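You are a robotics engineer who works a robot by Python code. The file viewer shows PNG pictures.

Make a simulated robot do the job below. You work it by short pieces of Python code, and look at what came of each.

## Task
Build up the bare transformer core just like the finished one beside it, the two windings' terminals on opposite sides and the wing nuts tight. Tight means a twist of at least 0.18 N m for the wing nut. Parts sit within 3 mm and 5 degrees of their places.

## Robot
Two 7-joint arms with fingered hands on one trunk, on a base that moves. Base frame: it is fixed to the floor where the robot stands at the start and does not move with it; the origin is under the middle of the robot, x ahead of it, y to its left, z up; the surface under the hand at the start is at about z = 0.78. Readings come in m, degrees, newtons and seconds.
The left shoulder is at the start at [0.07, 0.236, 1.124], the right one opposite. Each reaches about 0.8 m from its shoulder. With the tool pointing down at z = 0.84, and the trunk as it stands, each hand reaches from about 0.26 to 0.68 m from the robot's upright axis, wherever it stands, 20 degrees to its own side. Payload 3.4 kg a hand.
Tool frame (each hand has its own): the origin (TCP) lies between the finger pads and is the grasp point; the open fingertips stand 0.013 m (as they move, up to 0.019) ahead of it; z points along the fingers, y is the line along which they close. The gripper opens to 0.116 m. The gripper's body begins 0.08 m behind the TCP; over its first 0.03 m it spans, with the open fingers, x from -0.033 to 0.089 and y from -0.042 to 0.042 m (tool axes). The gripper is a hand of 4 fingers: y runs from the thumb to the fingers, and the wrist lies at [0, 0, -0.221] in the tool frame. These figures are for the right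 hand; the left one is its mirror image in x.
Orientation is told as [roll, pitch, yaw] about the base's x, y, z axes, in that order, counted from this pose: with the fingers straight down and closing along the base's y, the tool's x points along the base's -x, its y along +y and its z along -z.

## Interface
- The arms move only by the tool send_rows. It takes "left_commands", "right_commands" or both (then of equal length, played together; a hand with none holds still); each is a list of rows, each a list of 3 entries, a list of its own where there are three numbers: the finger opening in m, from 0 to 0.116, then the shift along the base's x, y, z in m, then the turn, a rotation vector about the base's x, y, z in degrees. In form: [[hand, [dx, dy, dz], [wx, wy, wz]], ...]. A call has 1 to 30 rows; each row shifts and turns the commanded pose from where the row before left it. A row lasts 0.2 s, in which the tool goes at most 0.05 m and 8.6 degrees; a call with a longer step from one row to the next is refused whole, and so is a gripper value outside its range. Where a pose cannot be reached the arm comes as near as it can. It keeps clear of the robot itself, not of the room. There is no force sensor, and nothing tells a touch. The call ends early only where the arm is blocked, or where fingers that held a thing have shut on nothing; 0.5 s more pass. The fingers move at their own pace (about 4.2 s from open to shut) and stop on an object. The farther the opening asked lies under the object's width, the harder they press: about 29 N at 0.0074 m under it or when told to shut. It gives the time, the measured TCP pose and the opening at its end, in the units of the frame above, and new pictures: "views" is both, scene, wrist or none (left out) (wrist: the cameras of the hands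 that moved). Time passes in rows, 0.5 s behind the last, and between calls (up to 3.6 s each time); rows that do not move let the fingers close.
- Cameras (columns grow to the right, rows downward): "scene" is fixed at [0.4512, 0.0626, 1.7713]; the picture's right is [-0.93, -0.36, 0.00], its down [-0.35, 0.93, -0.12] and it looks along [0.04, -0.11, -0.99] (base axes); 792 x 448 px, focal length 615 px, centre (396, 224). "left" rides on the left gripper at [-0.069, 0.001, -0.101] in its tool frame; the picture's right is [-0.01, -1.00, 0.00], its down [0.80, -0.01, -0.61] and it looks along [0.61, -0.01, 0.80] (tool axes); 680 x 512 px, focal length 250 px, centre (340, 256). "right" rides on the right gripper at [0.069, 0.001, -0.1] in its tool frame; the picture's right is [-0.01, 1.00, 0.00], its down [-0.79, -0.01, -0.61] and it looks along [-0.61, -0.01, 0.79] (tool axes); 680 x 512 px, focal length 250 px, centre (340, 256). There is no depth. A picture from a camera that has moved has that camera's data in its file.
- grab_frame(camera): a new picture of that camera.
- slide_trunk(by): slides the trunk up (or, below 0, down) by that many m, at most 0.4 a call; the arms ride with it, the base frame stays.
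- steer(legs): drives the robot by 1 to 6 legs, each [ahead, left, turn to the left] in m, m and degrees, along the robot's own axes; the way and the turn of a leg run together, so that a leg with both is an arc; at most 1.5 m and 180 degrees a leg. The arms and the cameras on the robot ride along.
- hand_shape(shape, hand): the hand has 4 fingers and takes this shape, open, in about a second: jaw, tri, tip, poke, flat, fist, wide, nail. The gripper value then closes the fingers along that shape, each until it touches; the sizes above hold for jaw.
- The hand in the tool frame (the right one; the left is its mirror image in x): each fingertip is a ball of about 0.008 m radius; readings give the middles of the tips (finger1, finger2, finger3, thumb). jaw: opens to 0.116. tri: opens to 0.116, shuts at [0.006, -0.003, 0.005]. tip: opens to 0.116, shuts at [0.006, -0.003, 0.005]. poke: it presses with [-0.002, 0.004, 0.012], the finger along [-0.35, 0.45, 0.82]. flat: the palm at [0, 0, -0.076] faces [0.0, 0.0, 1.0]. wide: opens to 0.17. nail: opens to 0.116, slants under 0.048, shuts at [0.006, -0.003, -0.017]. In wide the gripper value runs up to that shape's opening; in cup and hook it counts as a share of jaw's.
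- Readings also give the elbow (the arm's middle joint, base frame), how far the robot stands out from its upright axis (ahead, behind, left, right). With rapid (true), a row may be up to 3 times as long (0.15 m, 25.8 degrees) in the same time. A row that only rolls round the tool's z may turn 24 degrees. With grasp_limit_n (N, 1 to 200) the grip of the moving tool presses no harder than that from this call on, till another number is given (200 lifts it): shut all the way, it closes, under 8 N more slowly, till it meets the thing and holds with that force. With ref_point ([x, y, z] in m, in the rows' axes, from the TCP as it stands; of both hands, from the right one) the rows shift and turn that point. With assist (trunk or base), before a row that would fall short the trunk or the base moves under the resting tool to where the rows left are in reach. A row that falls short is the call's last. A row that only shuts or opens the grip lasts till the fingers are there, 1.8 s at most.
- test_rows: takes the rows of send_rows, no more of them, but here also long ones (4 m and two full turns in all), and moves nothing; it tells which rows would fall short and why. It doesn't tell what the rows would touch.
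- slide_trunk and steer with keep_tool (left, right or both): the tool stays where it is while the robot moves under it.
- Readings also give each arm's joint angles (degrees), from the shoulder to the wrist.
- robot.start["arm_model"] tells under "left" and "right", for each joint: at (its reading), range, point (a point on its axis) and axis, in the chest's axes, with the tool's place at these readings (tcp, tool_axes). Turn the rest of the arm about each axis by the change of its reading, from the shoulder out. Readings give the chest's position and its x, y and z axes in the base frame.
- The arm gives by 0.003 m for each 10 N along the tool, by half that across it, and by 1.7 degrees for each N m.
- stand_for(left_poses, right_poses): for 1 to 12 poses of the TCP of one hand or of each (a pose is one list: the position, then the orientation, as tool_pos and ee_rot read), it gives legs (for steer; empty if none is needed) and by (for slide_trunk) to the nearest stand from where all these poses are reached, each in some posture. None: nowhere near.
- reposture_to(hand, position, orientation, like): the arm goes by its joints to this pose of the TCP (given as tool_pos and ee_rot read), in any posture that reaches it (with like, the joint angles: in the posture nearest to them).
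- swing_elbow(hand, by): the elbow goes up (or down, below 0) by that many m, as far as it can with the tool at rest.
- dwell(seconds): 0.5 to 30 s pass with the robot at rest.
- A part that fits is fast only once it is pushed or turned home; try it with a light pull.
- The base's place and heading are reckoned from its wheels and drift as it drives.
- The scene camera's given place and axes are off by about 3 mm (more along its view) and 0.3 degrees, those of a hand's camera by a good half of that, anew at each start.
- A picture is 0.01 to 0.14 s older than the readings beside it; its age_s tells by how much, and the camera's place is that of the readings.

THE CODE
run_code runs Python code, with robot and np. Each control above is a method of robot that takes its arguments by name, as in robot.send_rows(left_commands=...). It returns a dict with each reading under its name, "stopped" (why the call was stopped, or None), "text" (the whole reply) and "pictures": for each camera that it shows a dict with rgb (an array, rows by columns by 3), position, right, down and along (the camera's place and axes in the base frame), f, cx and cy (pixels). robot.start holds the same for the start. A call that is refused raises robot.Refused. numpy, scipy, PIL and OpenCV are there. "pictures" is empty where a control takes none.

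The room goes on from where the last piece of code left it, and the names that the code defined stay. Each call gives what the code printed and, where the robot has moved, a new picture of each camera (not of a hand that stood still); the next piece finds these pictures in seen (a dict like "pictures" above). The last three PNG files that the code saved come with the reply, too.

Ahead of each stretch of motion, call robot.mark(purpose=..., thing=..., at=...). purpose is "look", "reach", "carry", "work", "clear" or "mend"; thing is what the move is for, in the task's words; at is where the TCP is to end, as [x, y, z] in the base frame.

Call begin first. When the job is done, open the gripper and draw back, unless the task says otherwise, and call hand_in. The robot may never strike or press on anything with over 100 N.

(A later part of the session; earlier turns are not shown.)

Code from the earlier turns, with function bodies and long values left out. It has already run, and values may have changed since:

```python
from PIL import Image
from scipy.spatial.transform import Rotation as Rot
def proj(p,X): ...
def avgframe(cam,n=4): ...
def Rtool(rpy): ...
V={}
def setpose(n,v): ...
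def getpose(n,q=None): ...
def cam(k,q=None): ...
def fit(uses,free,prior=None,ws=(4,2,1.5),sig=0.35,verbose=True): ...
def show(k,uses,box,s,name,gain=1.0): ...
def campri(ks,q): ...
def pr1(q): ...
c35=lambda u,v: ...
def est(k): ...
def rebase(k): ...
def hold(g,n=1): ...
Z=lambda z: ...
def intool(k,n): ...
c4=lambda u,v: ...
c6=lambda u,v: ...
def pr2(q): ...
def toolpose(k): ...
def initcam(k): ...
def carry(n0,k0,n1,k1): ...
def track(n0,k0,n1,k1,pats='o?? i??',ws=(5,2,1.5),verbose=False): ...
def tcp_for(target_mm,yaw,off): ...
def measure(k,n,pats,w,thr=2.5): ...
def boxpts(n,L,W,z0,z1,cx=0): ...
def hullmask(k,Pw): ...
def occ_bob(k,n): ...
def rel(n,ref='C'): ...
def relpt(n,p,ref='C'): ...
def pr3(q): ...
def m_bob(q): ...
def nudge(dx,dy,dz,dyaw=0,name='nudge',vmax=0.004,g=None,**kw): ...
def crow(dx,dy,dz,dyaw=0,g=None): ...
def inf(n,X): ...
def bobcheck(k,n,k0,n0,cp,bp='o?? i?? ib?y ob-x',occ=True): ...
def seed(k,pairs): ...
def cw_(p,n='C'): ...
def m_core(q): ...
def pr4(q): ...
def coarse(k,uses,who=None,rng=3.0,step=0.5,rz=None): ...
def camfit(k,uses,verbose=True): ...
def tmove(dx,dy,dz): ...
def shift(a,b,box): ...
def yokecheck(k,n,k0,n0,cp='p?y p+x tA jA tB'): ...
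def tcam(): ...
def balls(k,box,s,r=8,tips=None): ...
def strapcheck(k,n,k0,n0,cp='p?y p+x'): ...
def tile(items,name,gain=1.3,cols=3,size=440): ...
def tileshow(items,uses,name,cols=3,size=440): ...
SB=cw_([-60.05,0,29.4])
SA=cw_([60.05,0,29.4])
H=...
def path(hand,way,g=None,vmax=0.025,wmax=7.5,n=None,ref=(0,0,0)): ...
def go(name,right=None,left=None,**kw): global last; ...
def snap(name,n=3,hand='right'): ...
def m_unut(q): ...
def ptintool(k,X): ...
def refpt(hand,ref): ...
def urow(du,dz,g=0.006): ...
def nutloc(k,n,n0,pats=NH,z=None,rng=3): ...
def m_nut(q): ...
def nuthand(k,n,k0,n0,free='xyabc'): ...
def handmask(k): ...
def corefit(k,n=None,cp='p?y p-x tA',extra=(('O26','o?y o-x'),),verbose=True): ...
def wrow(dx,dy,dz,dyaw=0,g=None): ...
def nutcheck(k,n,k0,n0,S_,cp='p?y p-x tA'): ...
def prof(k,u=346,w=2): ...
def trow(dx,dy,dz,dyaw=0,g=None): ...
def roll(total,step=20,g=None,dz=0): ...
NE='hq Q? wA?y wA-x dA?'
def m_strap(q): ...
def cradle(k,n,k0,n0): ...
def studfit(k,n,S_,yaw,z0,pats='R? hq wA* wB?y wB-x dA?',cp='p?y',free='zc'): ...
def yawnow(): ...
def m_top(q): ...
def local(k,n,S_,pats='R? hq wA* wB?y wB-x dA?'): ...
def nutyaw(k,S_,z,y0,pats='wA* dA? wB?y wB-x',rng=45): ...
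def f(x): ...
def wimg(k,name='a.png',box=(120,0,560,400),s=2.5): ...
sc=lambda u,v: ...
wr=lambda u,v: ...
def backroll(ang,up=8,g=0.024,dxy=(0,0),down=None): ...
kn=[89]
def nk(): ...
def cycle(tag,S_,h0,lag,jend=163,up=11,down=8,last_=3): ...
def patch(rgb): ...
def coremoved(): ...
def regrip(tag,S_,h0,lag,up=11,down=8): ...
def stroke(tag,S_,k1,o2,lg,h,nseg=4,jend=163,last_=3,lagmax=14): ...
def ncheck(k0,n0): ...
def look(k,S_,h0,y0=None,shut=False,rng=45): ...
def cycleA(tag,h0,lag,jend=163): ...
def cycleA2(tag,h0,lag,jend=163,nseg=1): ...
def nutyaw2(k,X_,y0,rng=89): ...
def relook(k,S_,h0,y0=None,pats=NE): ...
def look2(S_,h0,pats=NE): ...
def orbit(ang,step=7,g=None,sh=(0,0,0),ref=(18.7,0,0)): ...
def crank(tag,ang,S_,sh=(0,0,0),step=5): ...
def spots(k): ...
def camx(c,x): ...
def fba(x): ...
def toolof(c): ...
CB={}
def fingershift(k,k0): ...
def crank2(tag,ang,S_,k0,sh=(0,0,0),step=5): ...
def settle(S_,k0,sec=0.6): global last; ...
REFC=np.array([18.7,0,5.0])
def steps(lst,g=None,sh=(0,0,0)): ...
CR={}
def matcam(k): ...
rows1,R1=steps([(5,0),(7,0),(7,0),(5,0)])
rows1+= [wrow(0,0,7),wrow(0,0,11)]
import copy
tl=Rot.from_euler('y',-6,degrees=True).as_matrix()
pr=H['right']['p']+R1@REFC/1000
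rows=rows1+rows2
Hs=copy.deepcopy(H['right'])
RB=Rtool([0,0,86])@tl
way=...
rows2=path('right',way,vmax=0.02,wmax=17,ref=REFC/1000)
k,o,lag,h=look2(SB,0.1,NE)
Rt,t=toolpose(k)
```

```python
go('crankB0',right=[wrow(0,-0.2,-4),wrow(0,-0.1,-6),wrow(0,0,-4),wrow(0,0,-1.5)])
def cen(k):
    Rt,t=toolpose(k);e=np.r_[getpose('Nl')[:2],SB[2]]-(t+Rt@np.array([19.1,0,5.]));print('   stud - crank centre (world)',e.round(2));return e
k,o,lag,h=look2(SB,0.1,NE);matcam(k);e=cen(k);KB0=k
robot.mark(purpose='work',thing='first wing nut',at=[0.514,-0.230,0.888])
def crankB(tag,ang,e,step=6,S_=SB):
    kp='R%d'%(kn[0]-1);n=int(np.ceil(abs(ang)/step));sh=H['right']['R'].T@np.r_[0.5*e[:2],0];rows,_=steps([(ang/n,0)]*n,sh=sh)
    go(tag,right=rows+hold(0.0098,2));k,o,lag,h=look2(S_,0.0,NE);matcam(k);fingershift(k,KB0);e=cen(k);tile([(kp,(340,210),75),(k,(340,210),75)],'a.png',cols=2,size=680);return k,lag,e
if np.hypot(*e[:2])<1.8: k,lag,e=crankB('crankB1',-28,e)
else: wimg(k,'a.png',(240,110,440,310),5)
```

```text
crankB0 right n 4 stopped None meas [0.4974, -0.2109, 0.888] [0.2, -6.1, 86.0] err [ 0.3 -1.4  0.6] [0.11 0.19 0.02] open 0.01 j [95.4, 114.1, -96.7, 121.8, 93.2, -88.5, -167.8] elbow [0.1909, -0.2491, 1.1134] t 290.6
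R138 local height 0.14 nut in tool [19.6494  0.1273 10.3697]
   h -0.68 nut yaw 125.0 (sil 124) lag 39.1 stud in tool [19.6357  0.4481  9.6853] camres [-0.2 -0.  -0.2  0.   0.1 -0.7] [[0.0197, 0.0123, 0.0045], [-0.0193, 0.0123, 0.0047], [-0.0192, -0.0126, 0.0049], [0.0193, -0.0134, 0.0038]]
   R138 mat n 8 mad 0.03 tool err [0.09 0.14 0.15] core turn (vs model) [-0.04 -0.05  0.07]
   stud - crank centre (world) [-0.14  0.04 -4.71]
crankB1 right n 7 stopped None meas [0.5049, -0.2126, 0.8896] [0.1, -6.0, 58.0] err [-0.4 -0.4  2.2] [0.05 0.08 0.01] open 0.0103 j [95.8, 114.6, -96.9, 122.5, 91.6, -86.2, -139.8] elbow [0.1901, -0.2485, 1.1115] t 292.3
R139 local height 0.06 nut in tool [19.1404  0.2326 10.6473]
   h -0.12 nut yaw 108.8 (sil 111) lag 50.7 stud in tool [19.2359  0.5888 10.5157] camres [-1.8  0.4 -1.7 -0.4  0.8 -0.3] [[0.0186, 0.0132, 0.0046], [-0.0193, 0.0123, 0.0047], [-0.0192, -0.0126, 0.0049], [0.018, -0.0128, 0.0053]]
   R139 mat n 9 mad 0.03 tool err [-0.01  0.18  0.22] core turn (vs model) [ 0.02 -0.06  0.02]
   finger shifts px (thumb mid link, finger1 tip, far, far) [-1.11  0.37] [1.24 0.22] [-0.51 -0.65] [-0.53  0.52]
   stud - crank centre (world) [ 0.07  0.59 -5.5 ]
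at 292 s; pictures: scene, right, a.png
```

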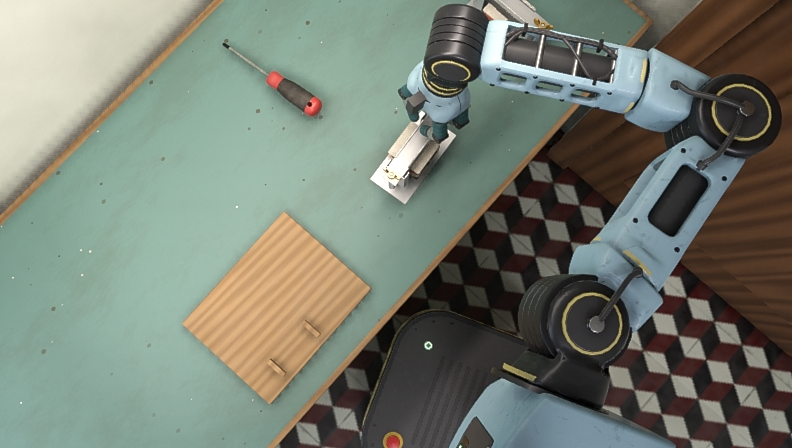

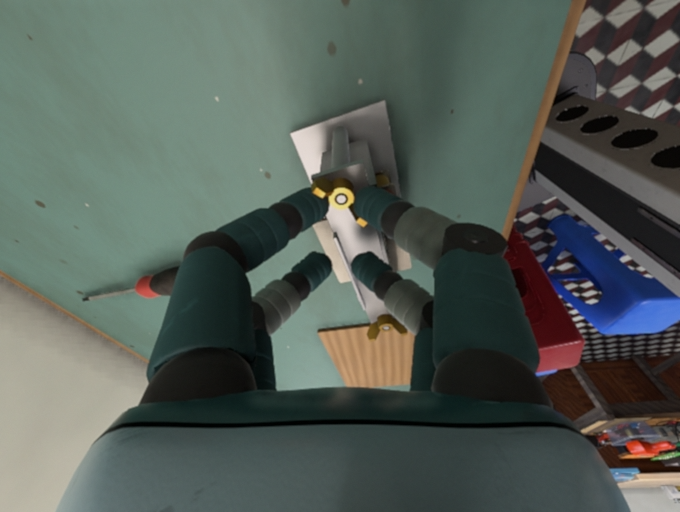

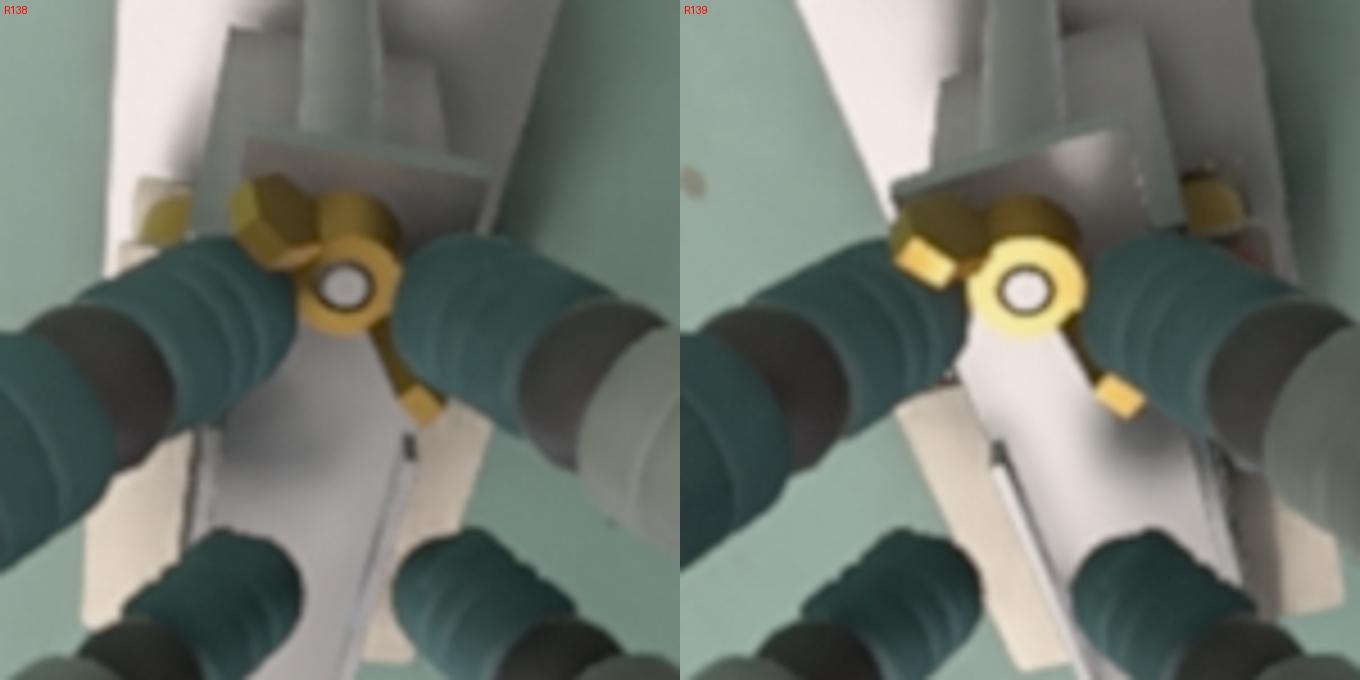

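```python
def twist(k): return np.degrees(Rot.from_matrix(toolof(CB[k])[0]@CR[k].T).as_rotvec())[2]
k,lag,e=crankB('crankB2',-42,e)
```

```text
crankB2 right n 9 stopped None meas [0.5139, -0.2215, 0.889] [0.0, -5.8, 16.5] err [0.8 0.7 1.6] [-0.06  0.19  0.5 ] open 0.0098 j [95.3, 115.1, -96.6, 123.4, 87.8, -83.8, -97.6] elbow [0.184, -0.2474, 1.1101] t 294.4
R140 local height 0.24 nut in tool [19.5085 -0.0465  9.2904]
   h 0.25 nut yaw 68.2 (sil 68) lag 51.7 stud in tool [19.6635  0.2989  9.5251] camres [-0.6 -1.2  2.1 -0.2 -0.   0.3] [[0.0186, 0.0132, 0.0046], [-0.0193, 0.0123, 0.0047], [-0.0192, -0.0126, 0.0049], [0.0193, -0.013, 0.0051]]
   R140 mat n 15 mad 0.03 tool err [-0.07  0.18  0.53] core turn (vs model) [ 0.03 -0.02 -0.1 ]
   finger shifts px (thumb mid link, finger1 tip, far, far) [ 0.44 -0.53] [1.46 0.21] [-0.02 -1.34] [-0.74 -0.5 ]
   stud - crank centre (world) [ 0.04 -0.04 -4.56]
at 294 s; pictures: scene, right, a.png
```

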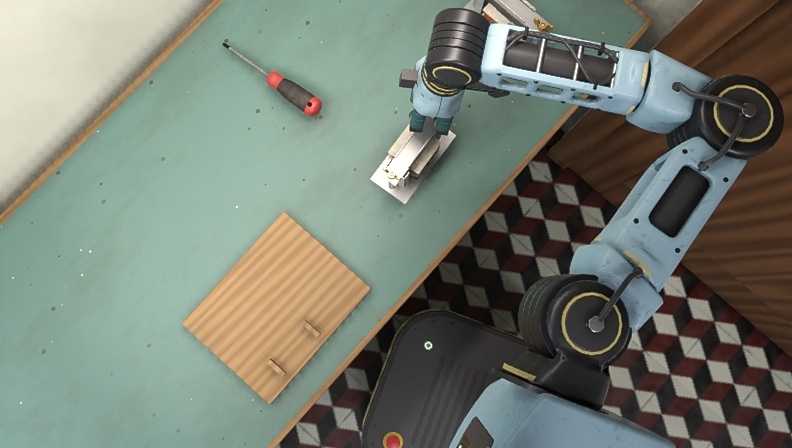

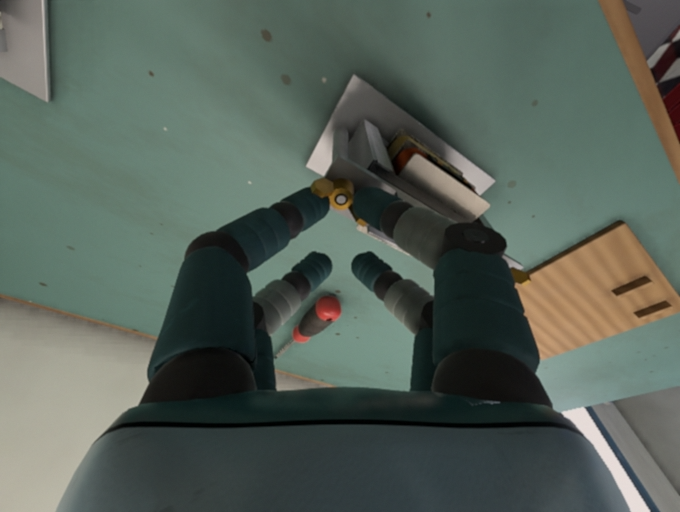

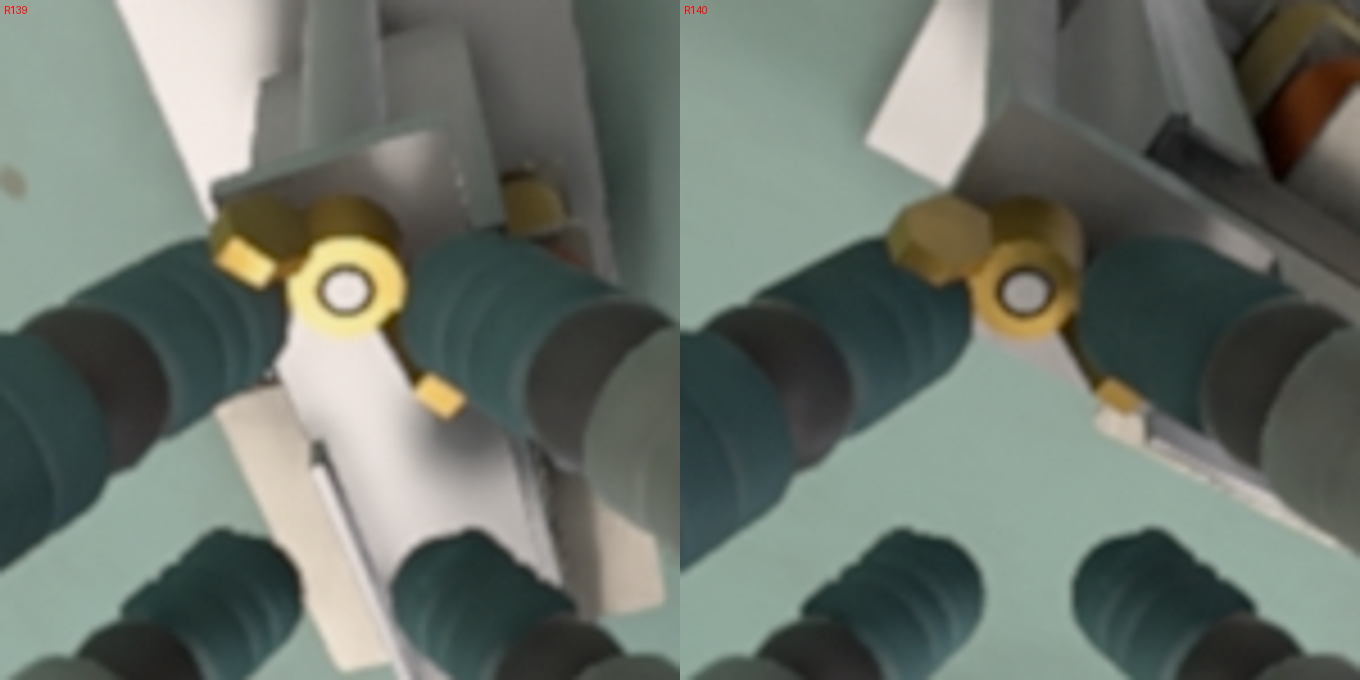

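```python
def j7twist():
    r=last;ep=(np.array(r['right_tool_pos'])-H['right']['p'])*1000;er=Rot.from_matrix(Rtool(r['right_ee_rot'])@H['right']['R'].T).as_rotvec();w=H['right']['R']@[0,0,-221.];dw=ep+np.cross(er,w)
    el=np.array(r['right_elbow'])*1000;uu=(el-[271,13,0])[:2];uu/=np.linalg.norm(uu);fa=(H['right']['p']*1000+w-el)[:2];df=(dw[:2]@uu)/(np.array([-fa[1],fa[0]])@uu);print('   wrist twist corrected %.2f'%np.degrees(er[2]-df))
j7twist()
k,lag,e=crankB('crankB3',-42,e);j7twist()
```

```text
wrist twist corrected 0.26
crankB3 right n 9 stopped None meas [0.5124, -0.2359, 0.8885] [-0.1, -6.1, -25.7] err [ 0.4 -0.8  1.1] [-0.13 -0.05  0.29] open 0.0087 j [96.2, 115.3, -97.2, 124.3, 83.3, -85.2, -54.6] elbow [0.1846, -0.2441, 1.1117] t 296.4
R141 local height 0.25 nut in tool [19.2217  0.8268  9.3191]
   h 0.86 nut yaw 33.9 (sil 35) lag 59.4 stud in tool [19.2977  0.7277 10.1712] camres [-0.3 -0.6  0.1 -0.5  0.   1.3] [[0.0186, 0.0133, 0.0051], [-0.0193, 0.0123, 0.0047], [-0.0192, -0.0126, 0.0049], [0.0181, -0.0129, 0.0047]]
   R141 mat n 11 mad 0.03 tool err [-0.21 -0.08  0.45] core turn (vs model) [-0.03  0.03 -0.19]
   finger shifts px (thumb mid link, finger1 tip, far, far) [ 1.16 -1.31] [ 4.85 -0.67] [ 0.09 -1.57] [-1.16 -0.15]
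   stud - crank centre (world) [ 0.66  0.59 -5.16]
   wrist twist corrected 0.35
at 296 s; pictures: scene, right, a.png
```

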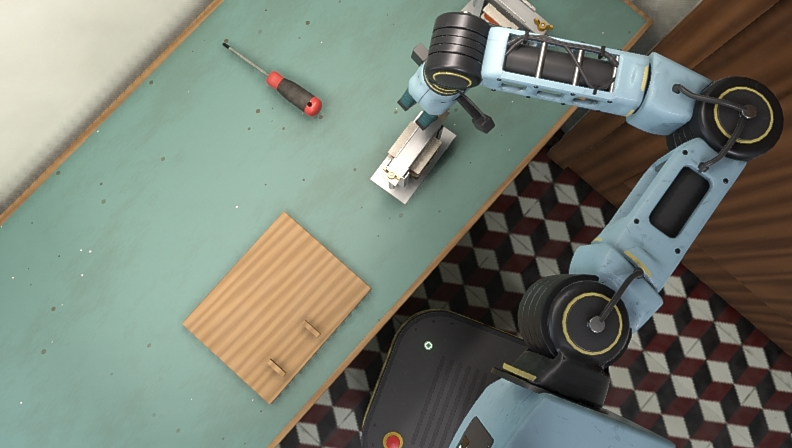

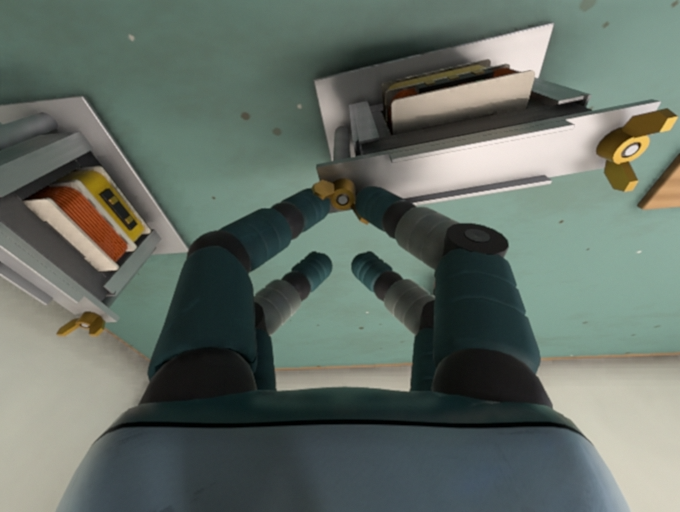

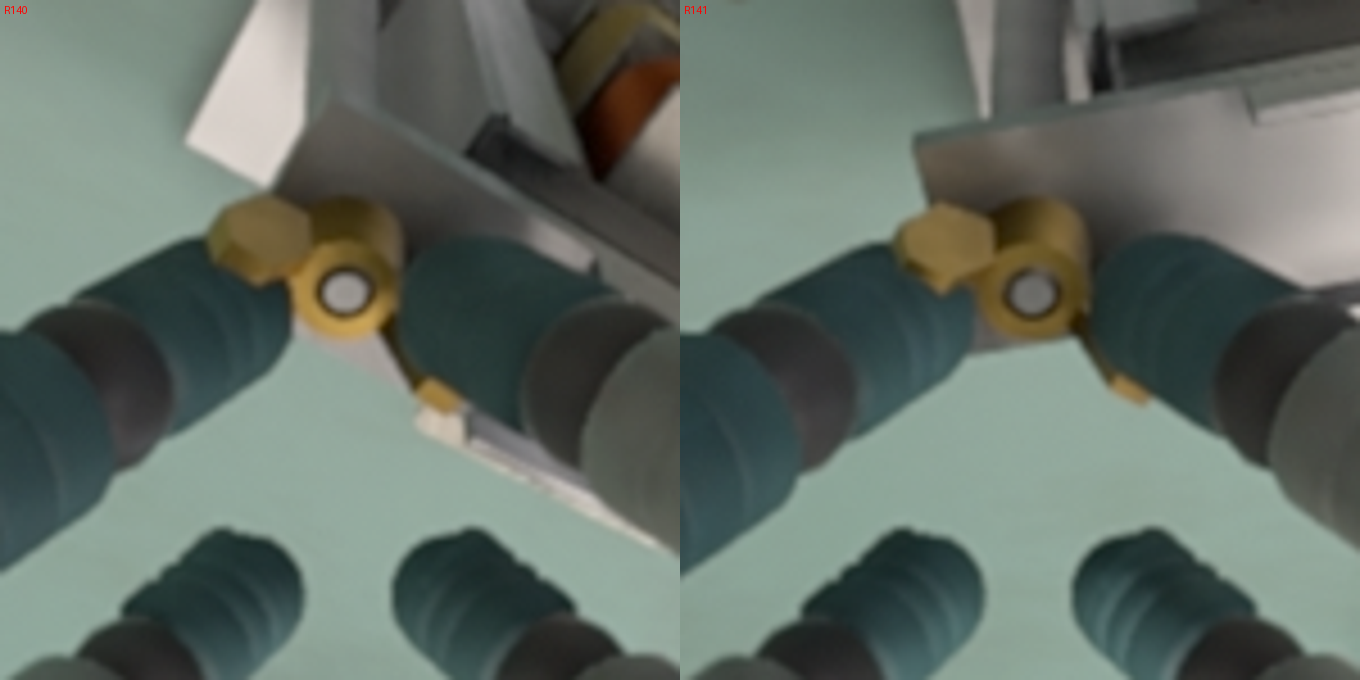

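```python
k,lag,e=crankB('crankB4',-36,e,step=5);j7twist()
```

```text
crankB4 right n 10 stopped None meas [0.5054, -0.2427, 0.8881] [-0.2, -5.9, -61.2] err [0.8 0.2 0.7] [-0.01  0.22  0.78] open 0.0095 j [95.6, 114.3, -96.7, 124.0, 81.4, -88.1, -18.3] elbow [0.1871, -0.2483, 1.1121] t 298.9
R142 local height -0.02 nut in tool [19.4445  0.1754  9.6347]
   h -0.13 nut yaw 10.8 (sil 14) lag 72.0 stud in tool [19.3777 -0.1644  9.5119] camres [-1.  -1.  -0.9  0.2 -0.8 -0.4] [[0.0186, 0.0133, 0.0051], [-0.0193, 0.0123, 0.0047], [-0.0192, -0.0126, 0.0049], [0.0175, -0.0141, 0.0056]]
   R142 mat n 13 mad 0.03 tool err [-0.17  0.24  0.84] core turn (vs model) [-0.12  0.09 -0.04]
   finger shifts px (thumb mid link, finger1 tip, far, far) [-1.23 -1.69] [ 4.26 -1.26] [ 0.13 -1.59] [-1.1  -1.29]
   stud - crank centre (world) [ 0.21 -0.04 -4.52]
   wrist twist corrected 0.68
at 299 s; pictures: scene, right, a.png
```

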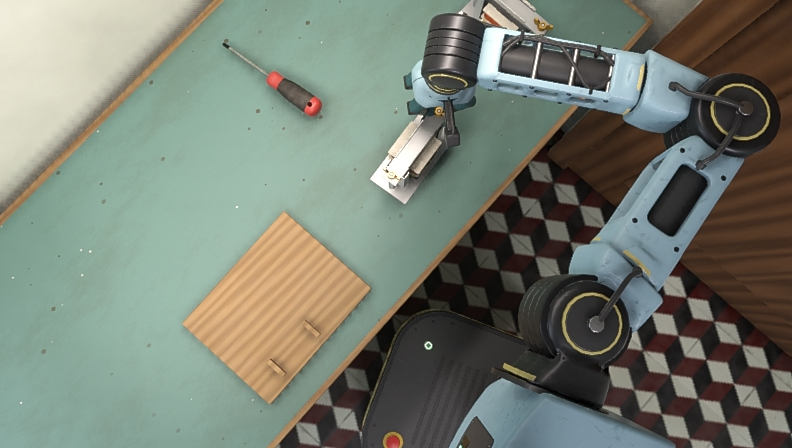

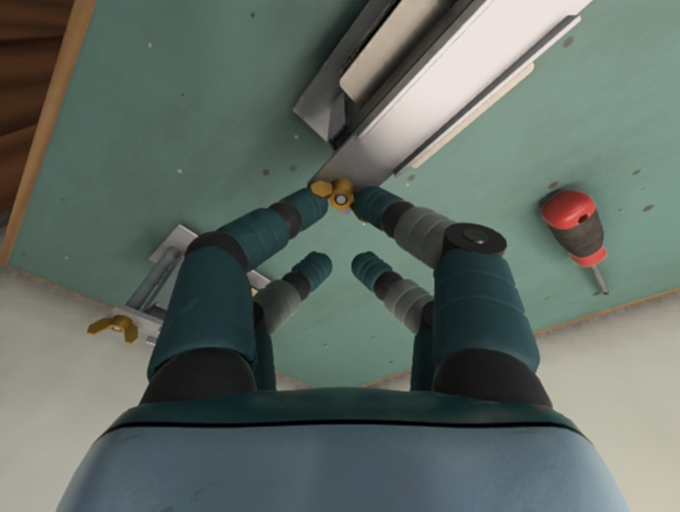

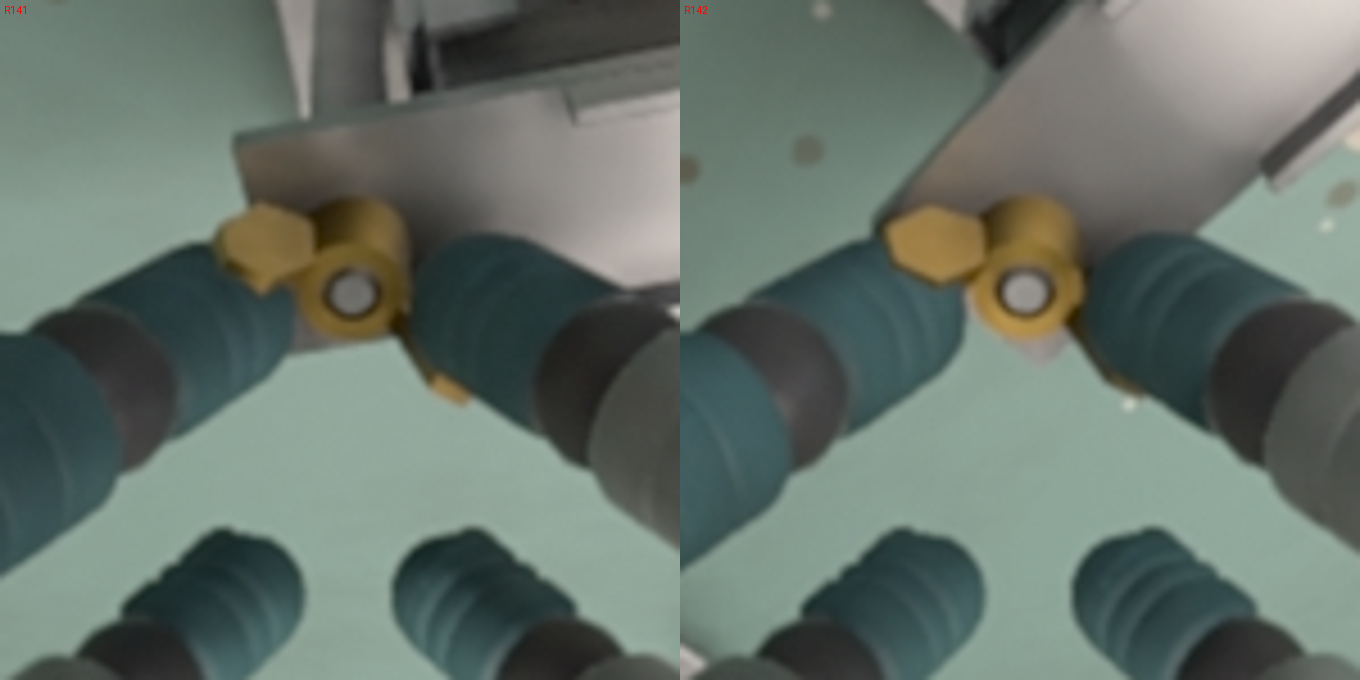

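```python
k,lag,e=crankB('crankB5',-30,e,step=5);j7twist()
tile([('R136',(340,210),75),(k,(340,210),75)],'a.png',cols=2,size=680)
```

```text
crankB5 right n 8 stopped None meas [0.4959, -0.2456, 0.8875] [0.0, -6.0, -90.8] err [ 0.3 -0.6  0.1] [0.  0.  1.2] open 0.0101 j [96.3, 114.1, -97.4, 124.0, 81.0, -91.2, 11.2] elbow [0.1875, -0.2475, 1.1078] t 301.0
R143 local height 0.03 nut in tool [19.2974  0.8771  9.9872]
   h -0.26 nut yaw -26.4 (sil -19) lag 64.4 stud in tool [19.1803  0.5114  9.7417] camres [-0.2 -1.4  1.2  1.4  1.  -0.2] [[0.0186, 0.0133, 0.0051], [-0.0193, 0.0123, 0.0047], [-0.0192, -0.0126, 0.0049], [0.0186, -0.0129, 0.005]]
   R143 mat n 6 mad 0.02 tool err [-0.08  0.12  1.24] core turn (vs model) [-0.12  0.03 -0.01]
   finger shifts px (thumb mid link, finger1 tip, far, far) [-1.26 -1.59] [ 5.86 -1.38] [ 0.24 -1.74] [-1.32 -1.08]
   stud - crank centre (world) [ 0.87 -0.33 -4.73]
   wrist twist corrected 1.32
at 301 s; pictures: scene, right, a.png
```

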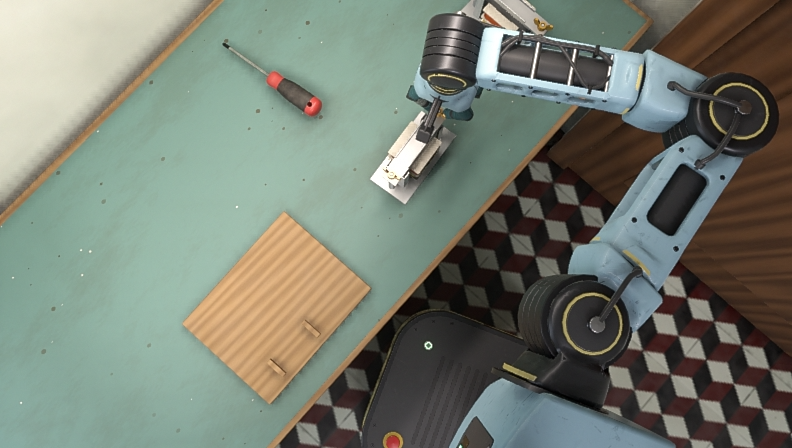

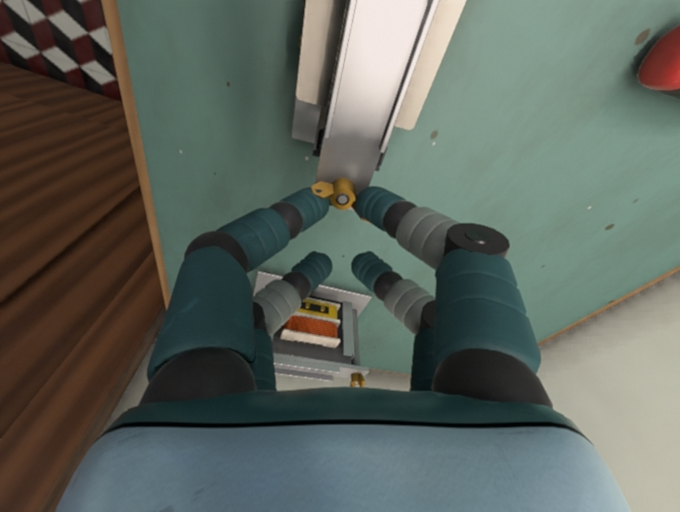

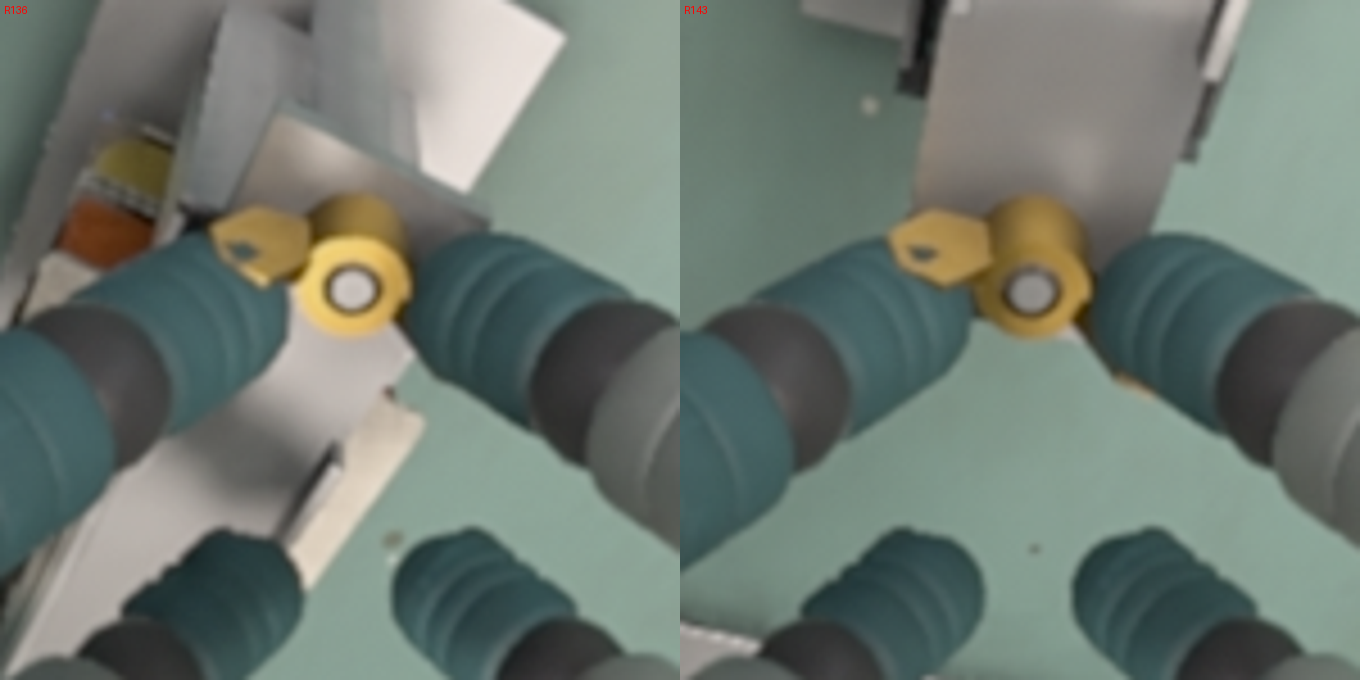

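```python
k,lag,e=crankB('crankB6',-10,e,step=5);j7twist()
tile([('R136',(340,210),75),(k,(340,210),75)],'a.png',cols=2,size=680)
```

```text
crankB6 right n 4 stopped None meas [0.4927, -0.2444, 0.8889] [0.0, -5.9, -100.8] err [-0.2  0.4  1.5] [ 0.1  -0.02  1.2 ] open 0.0097 j [95.7, 113.8, -97.0, 123.6, 81.5, -91.9, 21.2] elbow [0.192, -0.2474, 1.1103] t 302.3
R144 local height -0.18 nut in tool [19.0127  0.7254 10.2889]
   h -0.65 nut yaw -33.6 (sil -24) lag 67.2 stud in tool [18.9597  0.4048  9.6438] camres [ 0.9 -2.3  1.6  0.2 -0.4 -0.4] [[0.0186, 0.0133, 0.0051], [-0.0193, 0.0123, 0.0047], [-0.0192, -0.0126, 0.0049], [0.0179, -0.0146, 0.0042]]
   R144 mat n 6 mad 0.03 tool err [0.07 0.19 1.22] core turn (vs model) [-0.    0.17 -0.05]
   finger shifts px (thumb mid link, finger1 tip, far, far) [-1.83 -1.45] [ 5.59 -1.5 ] [ 0.13 -1.74] [-1.25 -0.89]
   stud - crank centre (world) [ 0.59 -0.76 -4.6 ]
   wrist twist corrected 1.22
at 302 s; pictures: scene, right, a.png
```

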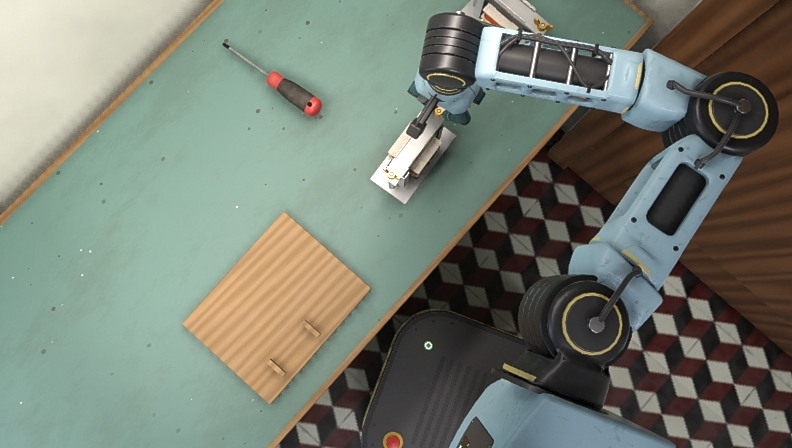

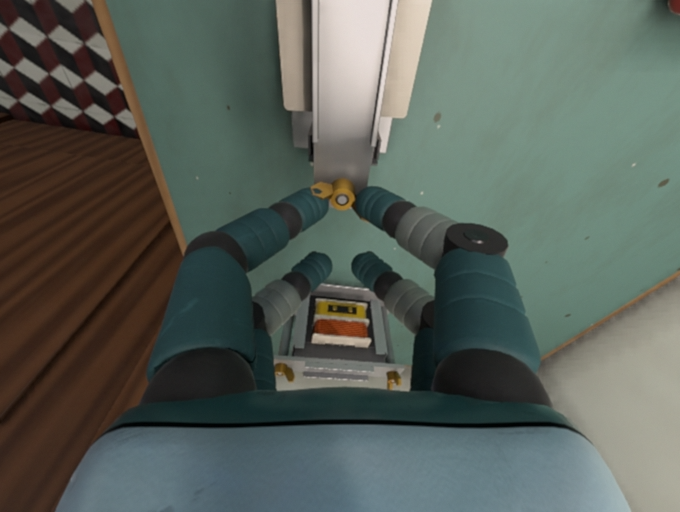

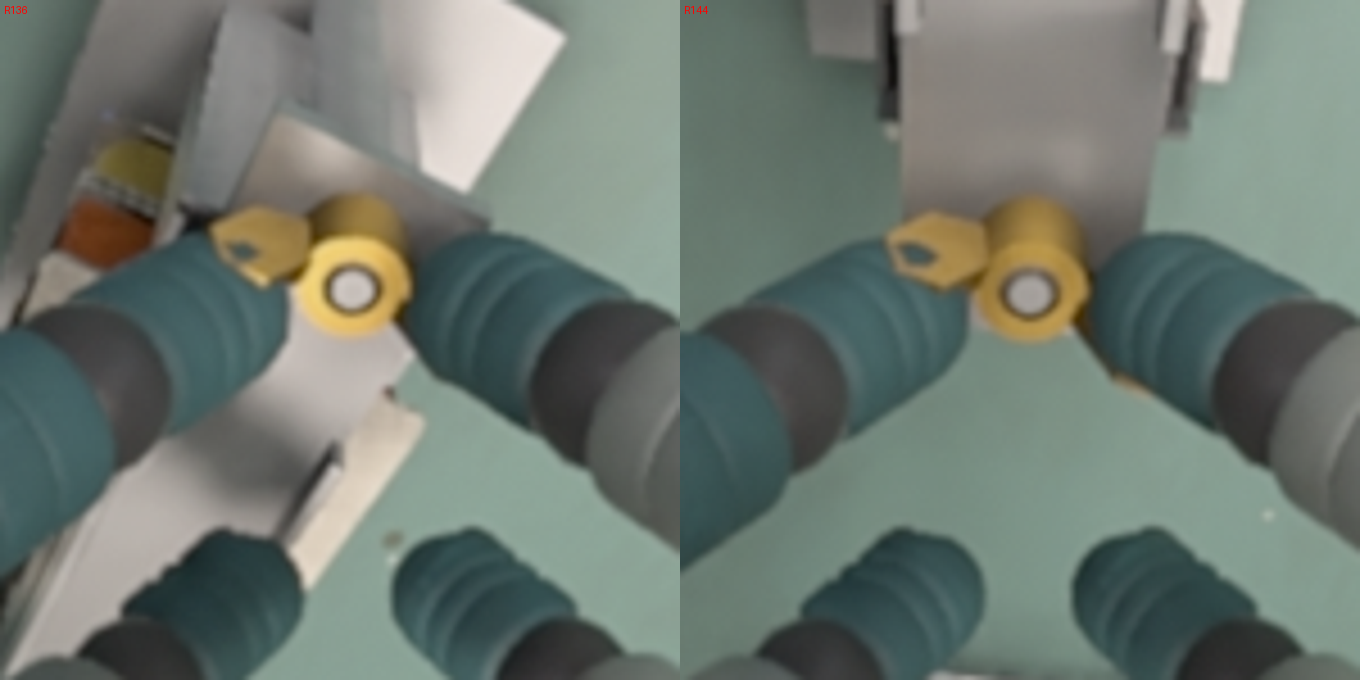

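```python
rows1,R1=steps([(5,0),(7,0),(7,0),(6,0)]);rows1[-1][1][2]+=0.002
rows1+=[wrow(0,0,7,0,0.02),wrow(0,0,14,0,0.03)]
Hs=copy.deepcopy(H['right']);H['right']['p']=Hs['p']+np.sum([r_[1] for r_ in rows1],0);H['right']['R']=R1
rows2=path('right',[([0.495,-0.24,0.96],Rtool([0,-4,-62])),([0.445,-0.215,1.02],Rtool([0,0,-25]))],g=0.116,vmax=0.025,wmax=8);H['right']=Hs
rows=rows1+rows2+hold(0.116);t=robot.test_rows(right_commands=rows);print(t['text'])
if t['text'].startswith('every row'):
    robot.mark(purpose='clear',thing='transformer',at=[0.445,-0.215,1.02])
    go('clear',right=rows)
    k=nk();snap(k,8);print(k);uv=proj(cam(k),getpose('C')[:3]);wimg(k,'a.png',(int(uv[0]-110),int(max(uv[1]-75,0)),int(uv[0]+110),int(max(uv[1]-75,0))+140),6)
    p,_=avgframe('left',8);V['L145']=p;setpose('L145',getpose('L1'));wimg('L145','b.png',(520,150,680,330),5)
```

```text
every row is in reach
right fingertips at the last pose, as now bent (base frame): [[0.433, -0.195, 1.016], [0.468, -0.212, 1.016], [0.457, -0.235, 1.016], [0.423, -0.221, 1.016]]
clear right n 15 stopped None meas [0.445, -0.2166, 1.0211] [0.0, 0.0, -24.8] err [-0.  -1.6  1.1] [0.  0.  0.2] open 0.1157 j [89.0, 121.0, -65.2, 127.4, 105.3, -108.5, -55.7] elbow [0.1578, -0.2348, 1.1422] t 305.7
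R145
at 306 s; pictures: scene, right, a.png, b.png
```

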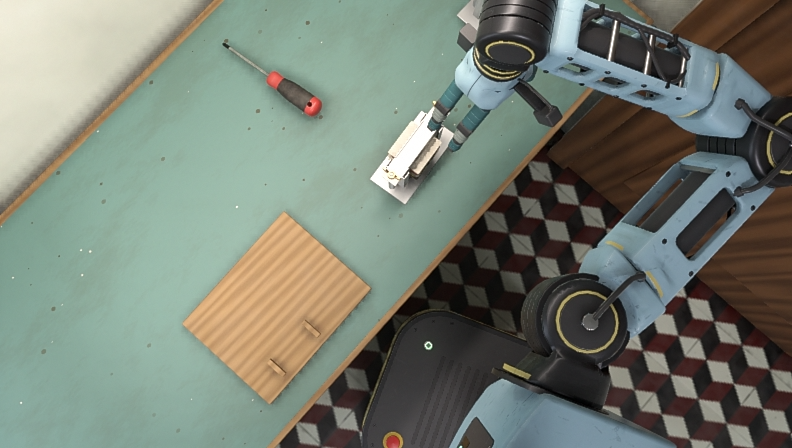

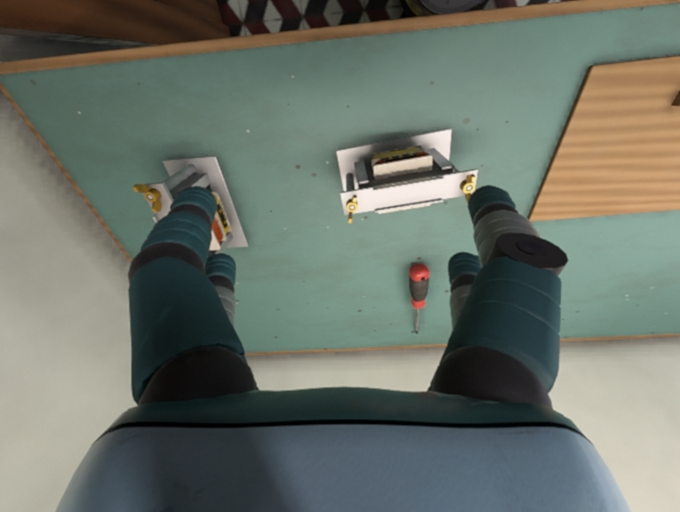

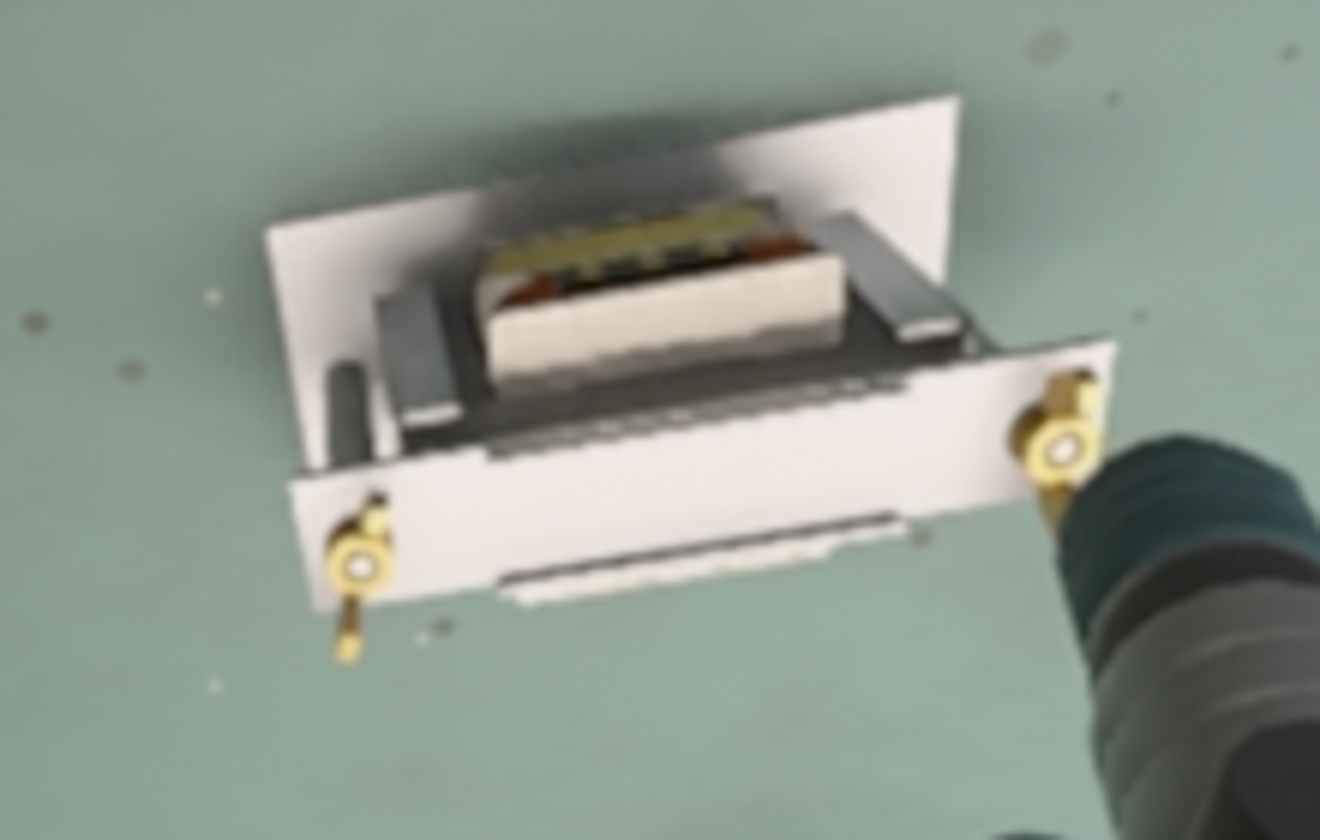

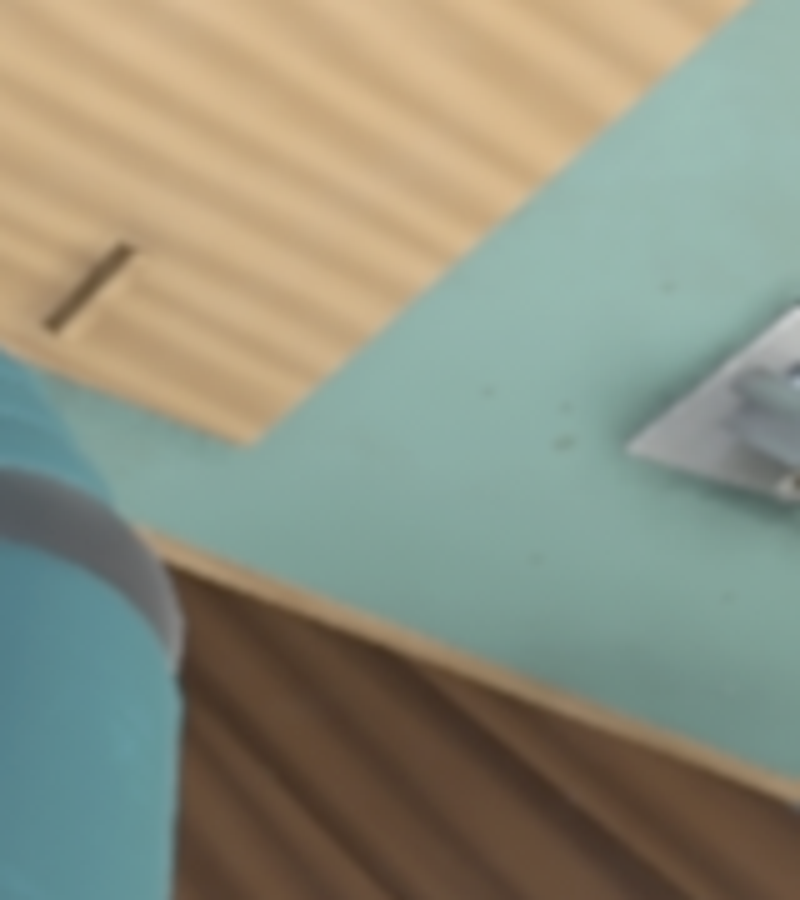

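```python
k='R145';V[k]['occ']=hullmask(k,boxpts('C',146,30,38,0))|hullmask(k,boxpts('C',66,60,0,-30));V[k]['held']=('Nb',);camfit(k,[(k,'C','p+y p?x')],True)
for S_,y0 in ((SA,-14),(SB,-37)):
    setpose('Nb',[*S_,0,0,y0]);U=[(k,'Nb','h wB*'+(' wA*' if S_ is SB else ''))];coarse(k,U,'Nb',rng=2,step=.25,rz=0);fit(U,'Nb:xyc',ws=(1.5,1.5),verbose=False);print('nut',getpose('Nb'),rel('Nb'))
k='R141';V[k]['held']=('Nb',);setpose('Nb',[*SA,0,0,-14]);U=[(k,'Nb','h wB* wA*')];coarse(k,U,'Nb',rng=2,step=.25,rz=0);fit(U,'Nb:xyc',ws=(2,1.5),verbose=False);print('nut A in R141',getpose('Nb'))
setpose('Sf',getpose('S43'));setpose('Of',getpose('O26'));U=[]
for k in ('R141','R130','R119'):
    V[k]['occ']=handmask(k)|hullmask(k,boxpts('C',140,28,26,17));V[k]['held']=('Sf',);U+=[(k,'Sf','e? l? s??'),(k,'Of','o?x o?y')]
fit(U,'Sf:xyzabc Of:xyzabc',ws=(2,1.5),verbose=False);print('strap',rel('Sf'),'orange',rel('Of'))
ims=[]
for k,box in (('R141',(310,20,610,200)),('R109',(300,30,600,210)),('R141',(0,130,300,310)),('R144',(240,275,440,395))):
    ims.append(np.array(Image.fromarray((255*(V[k]['rgb']/255.)**(1/1.5)).astype(np.uint8)).crop(box).resize((750,450),Image.BICUBIC).rotate(180)))
Image.fromarray(np.vstack([np.hstack(ims[:2]),np.hstack(ims[2:])])).save('a.png')
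```

```text
R145 C n 44 mad 0.08 
   R145.x=-1.09(0.44) R145.y=-1.24(0.46) R145.z=-0.90(0.37) R145.a=0.00(0.07) R145.b=-0.01(0.07) R145.c=-0.01(0.09)
nut [ 526.0215 -114.7535  876.6422    0.        0.       -9.226 ] [ 57.3241   0.1578  29.423    0.       0.     -84.1322]
nut [ 495.0318 -227.4618  876.6422    0.        0.      -35.1409] [ -59.5656    0.7291   29.423     0.        0.     -110.047 ]
nut A in R141 [ 526.5872 -112.3363  876.6422    0.        0.      -12.308 ]
strap [  1.0349   0.6428  20.3765  -1.2732  -0.2727 179.9985] orange [   0.0317   -0.0002   -0.8891   -0.299    -0.1882 -179.8311]
at 306 s; pictures: a.png
```

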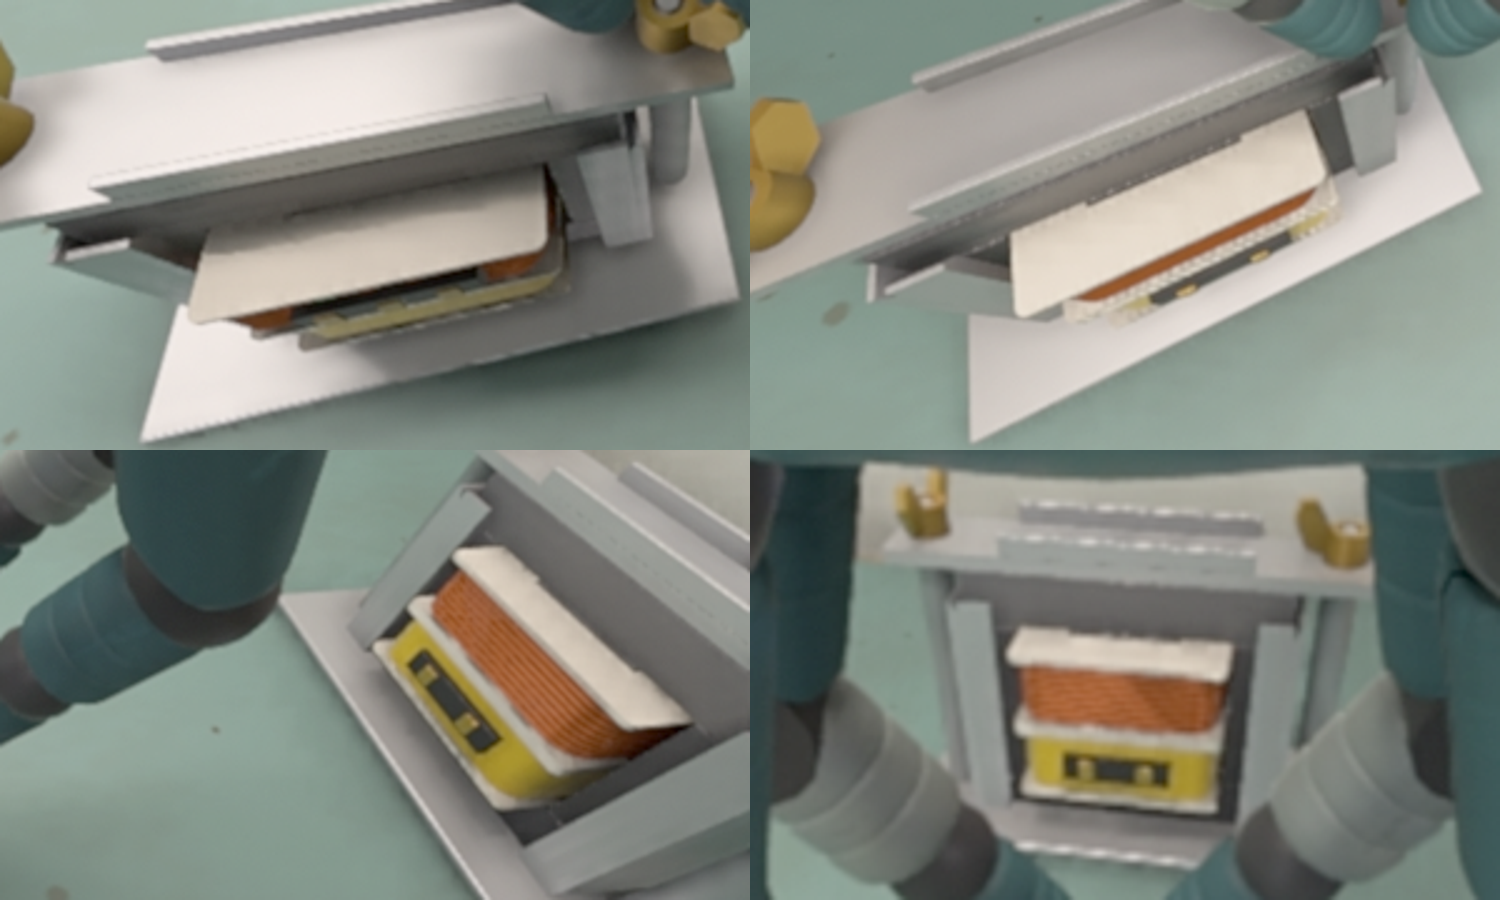

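Request:
hand_in()

```text
Handed in.
```

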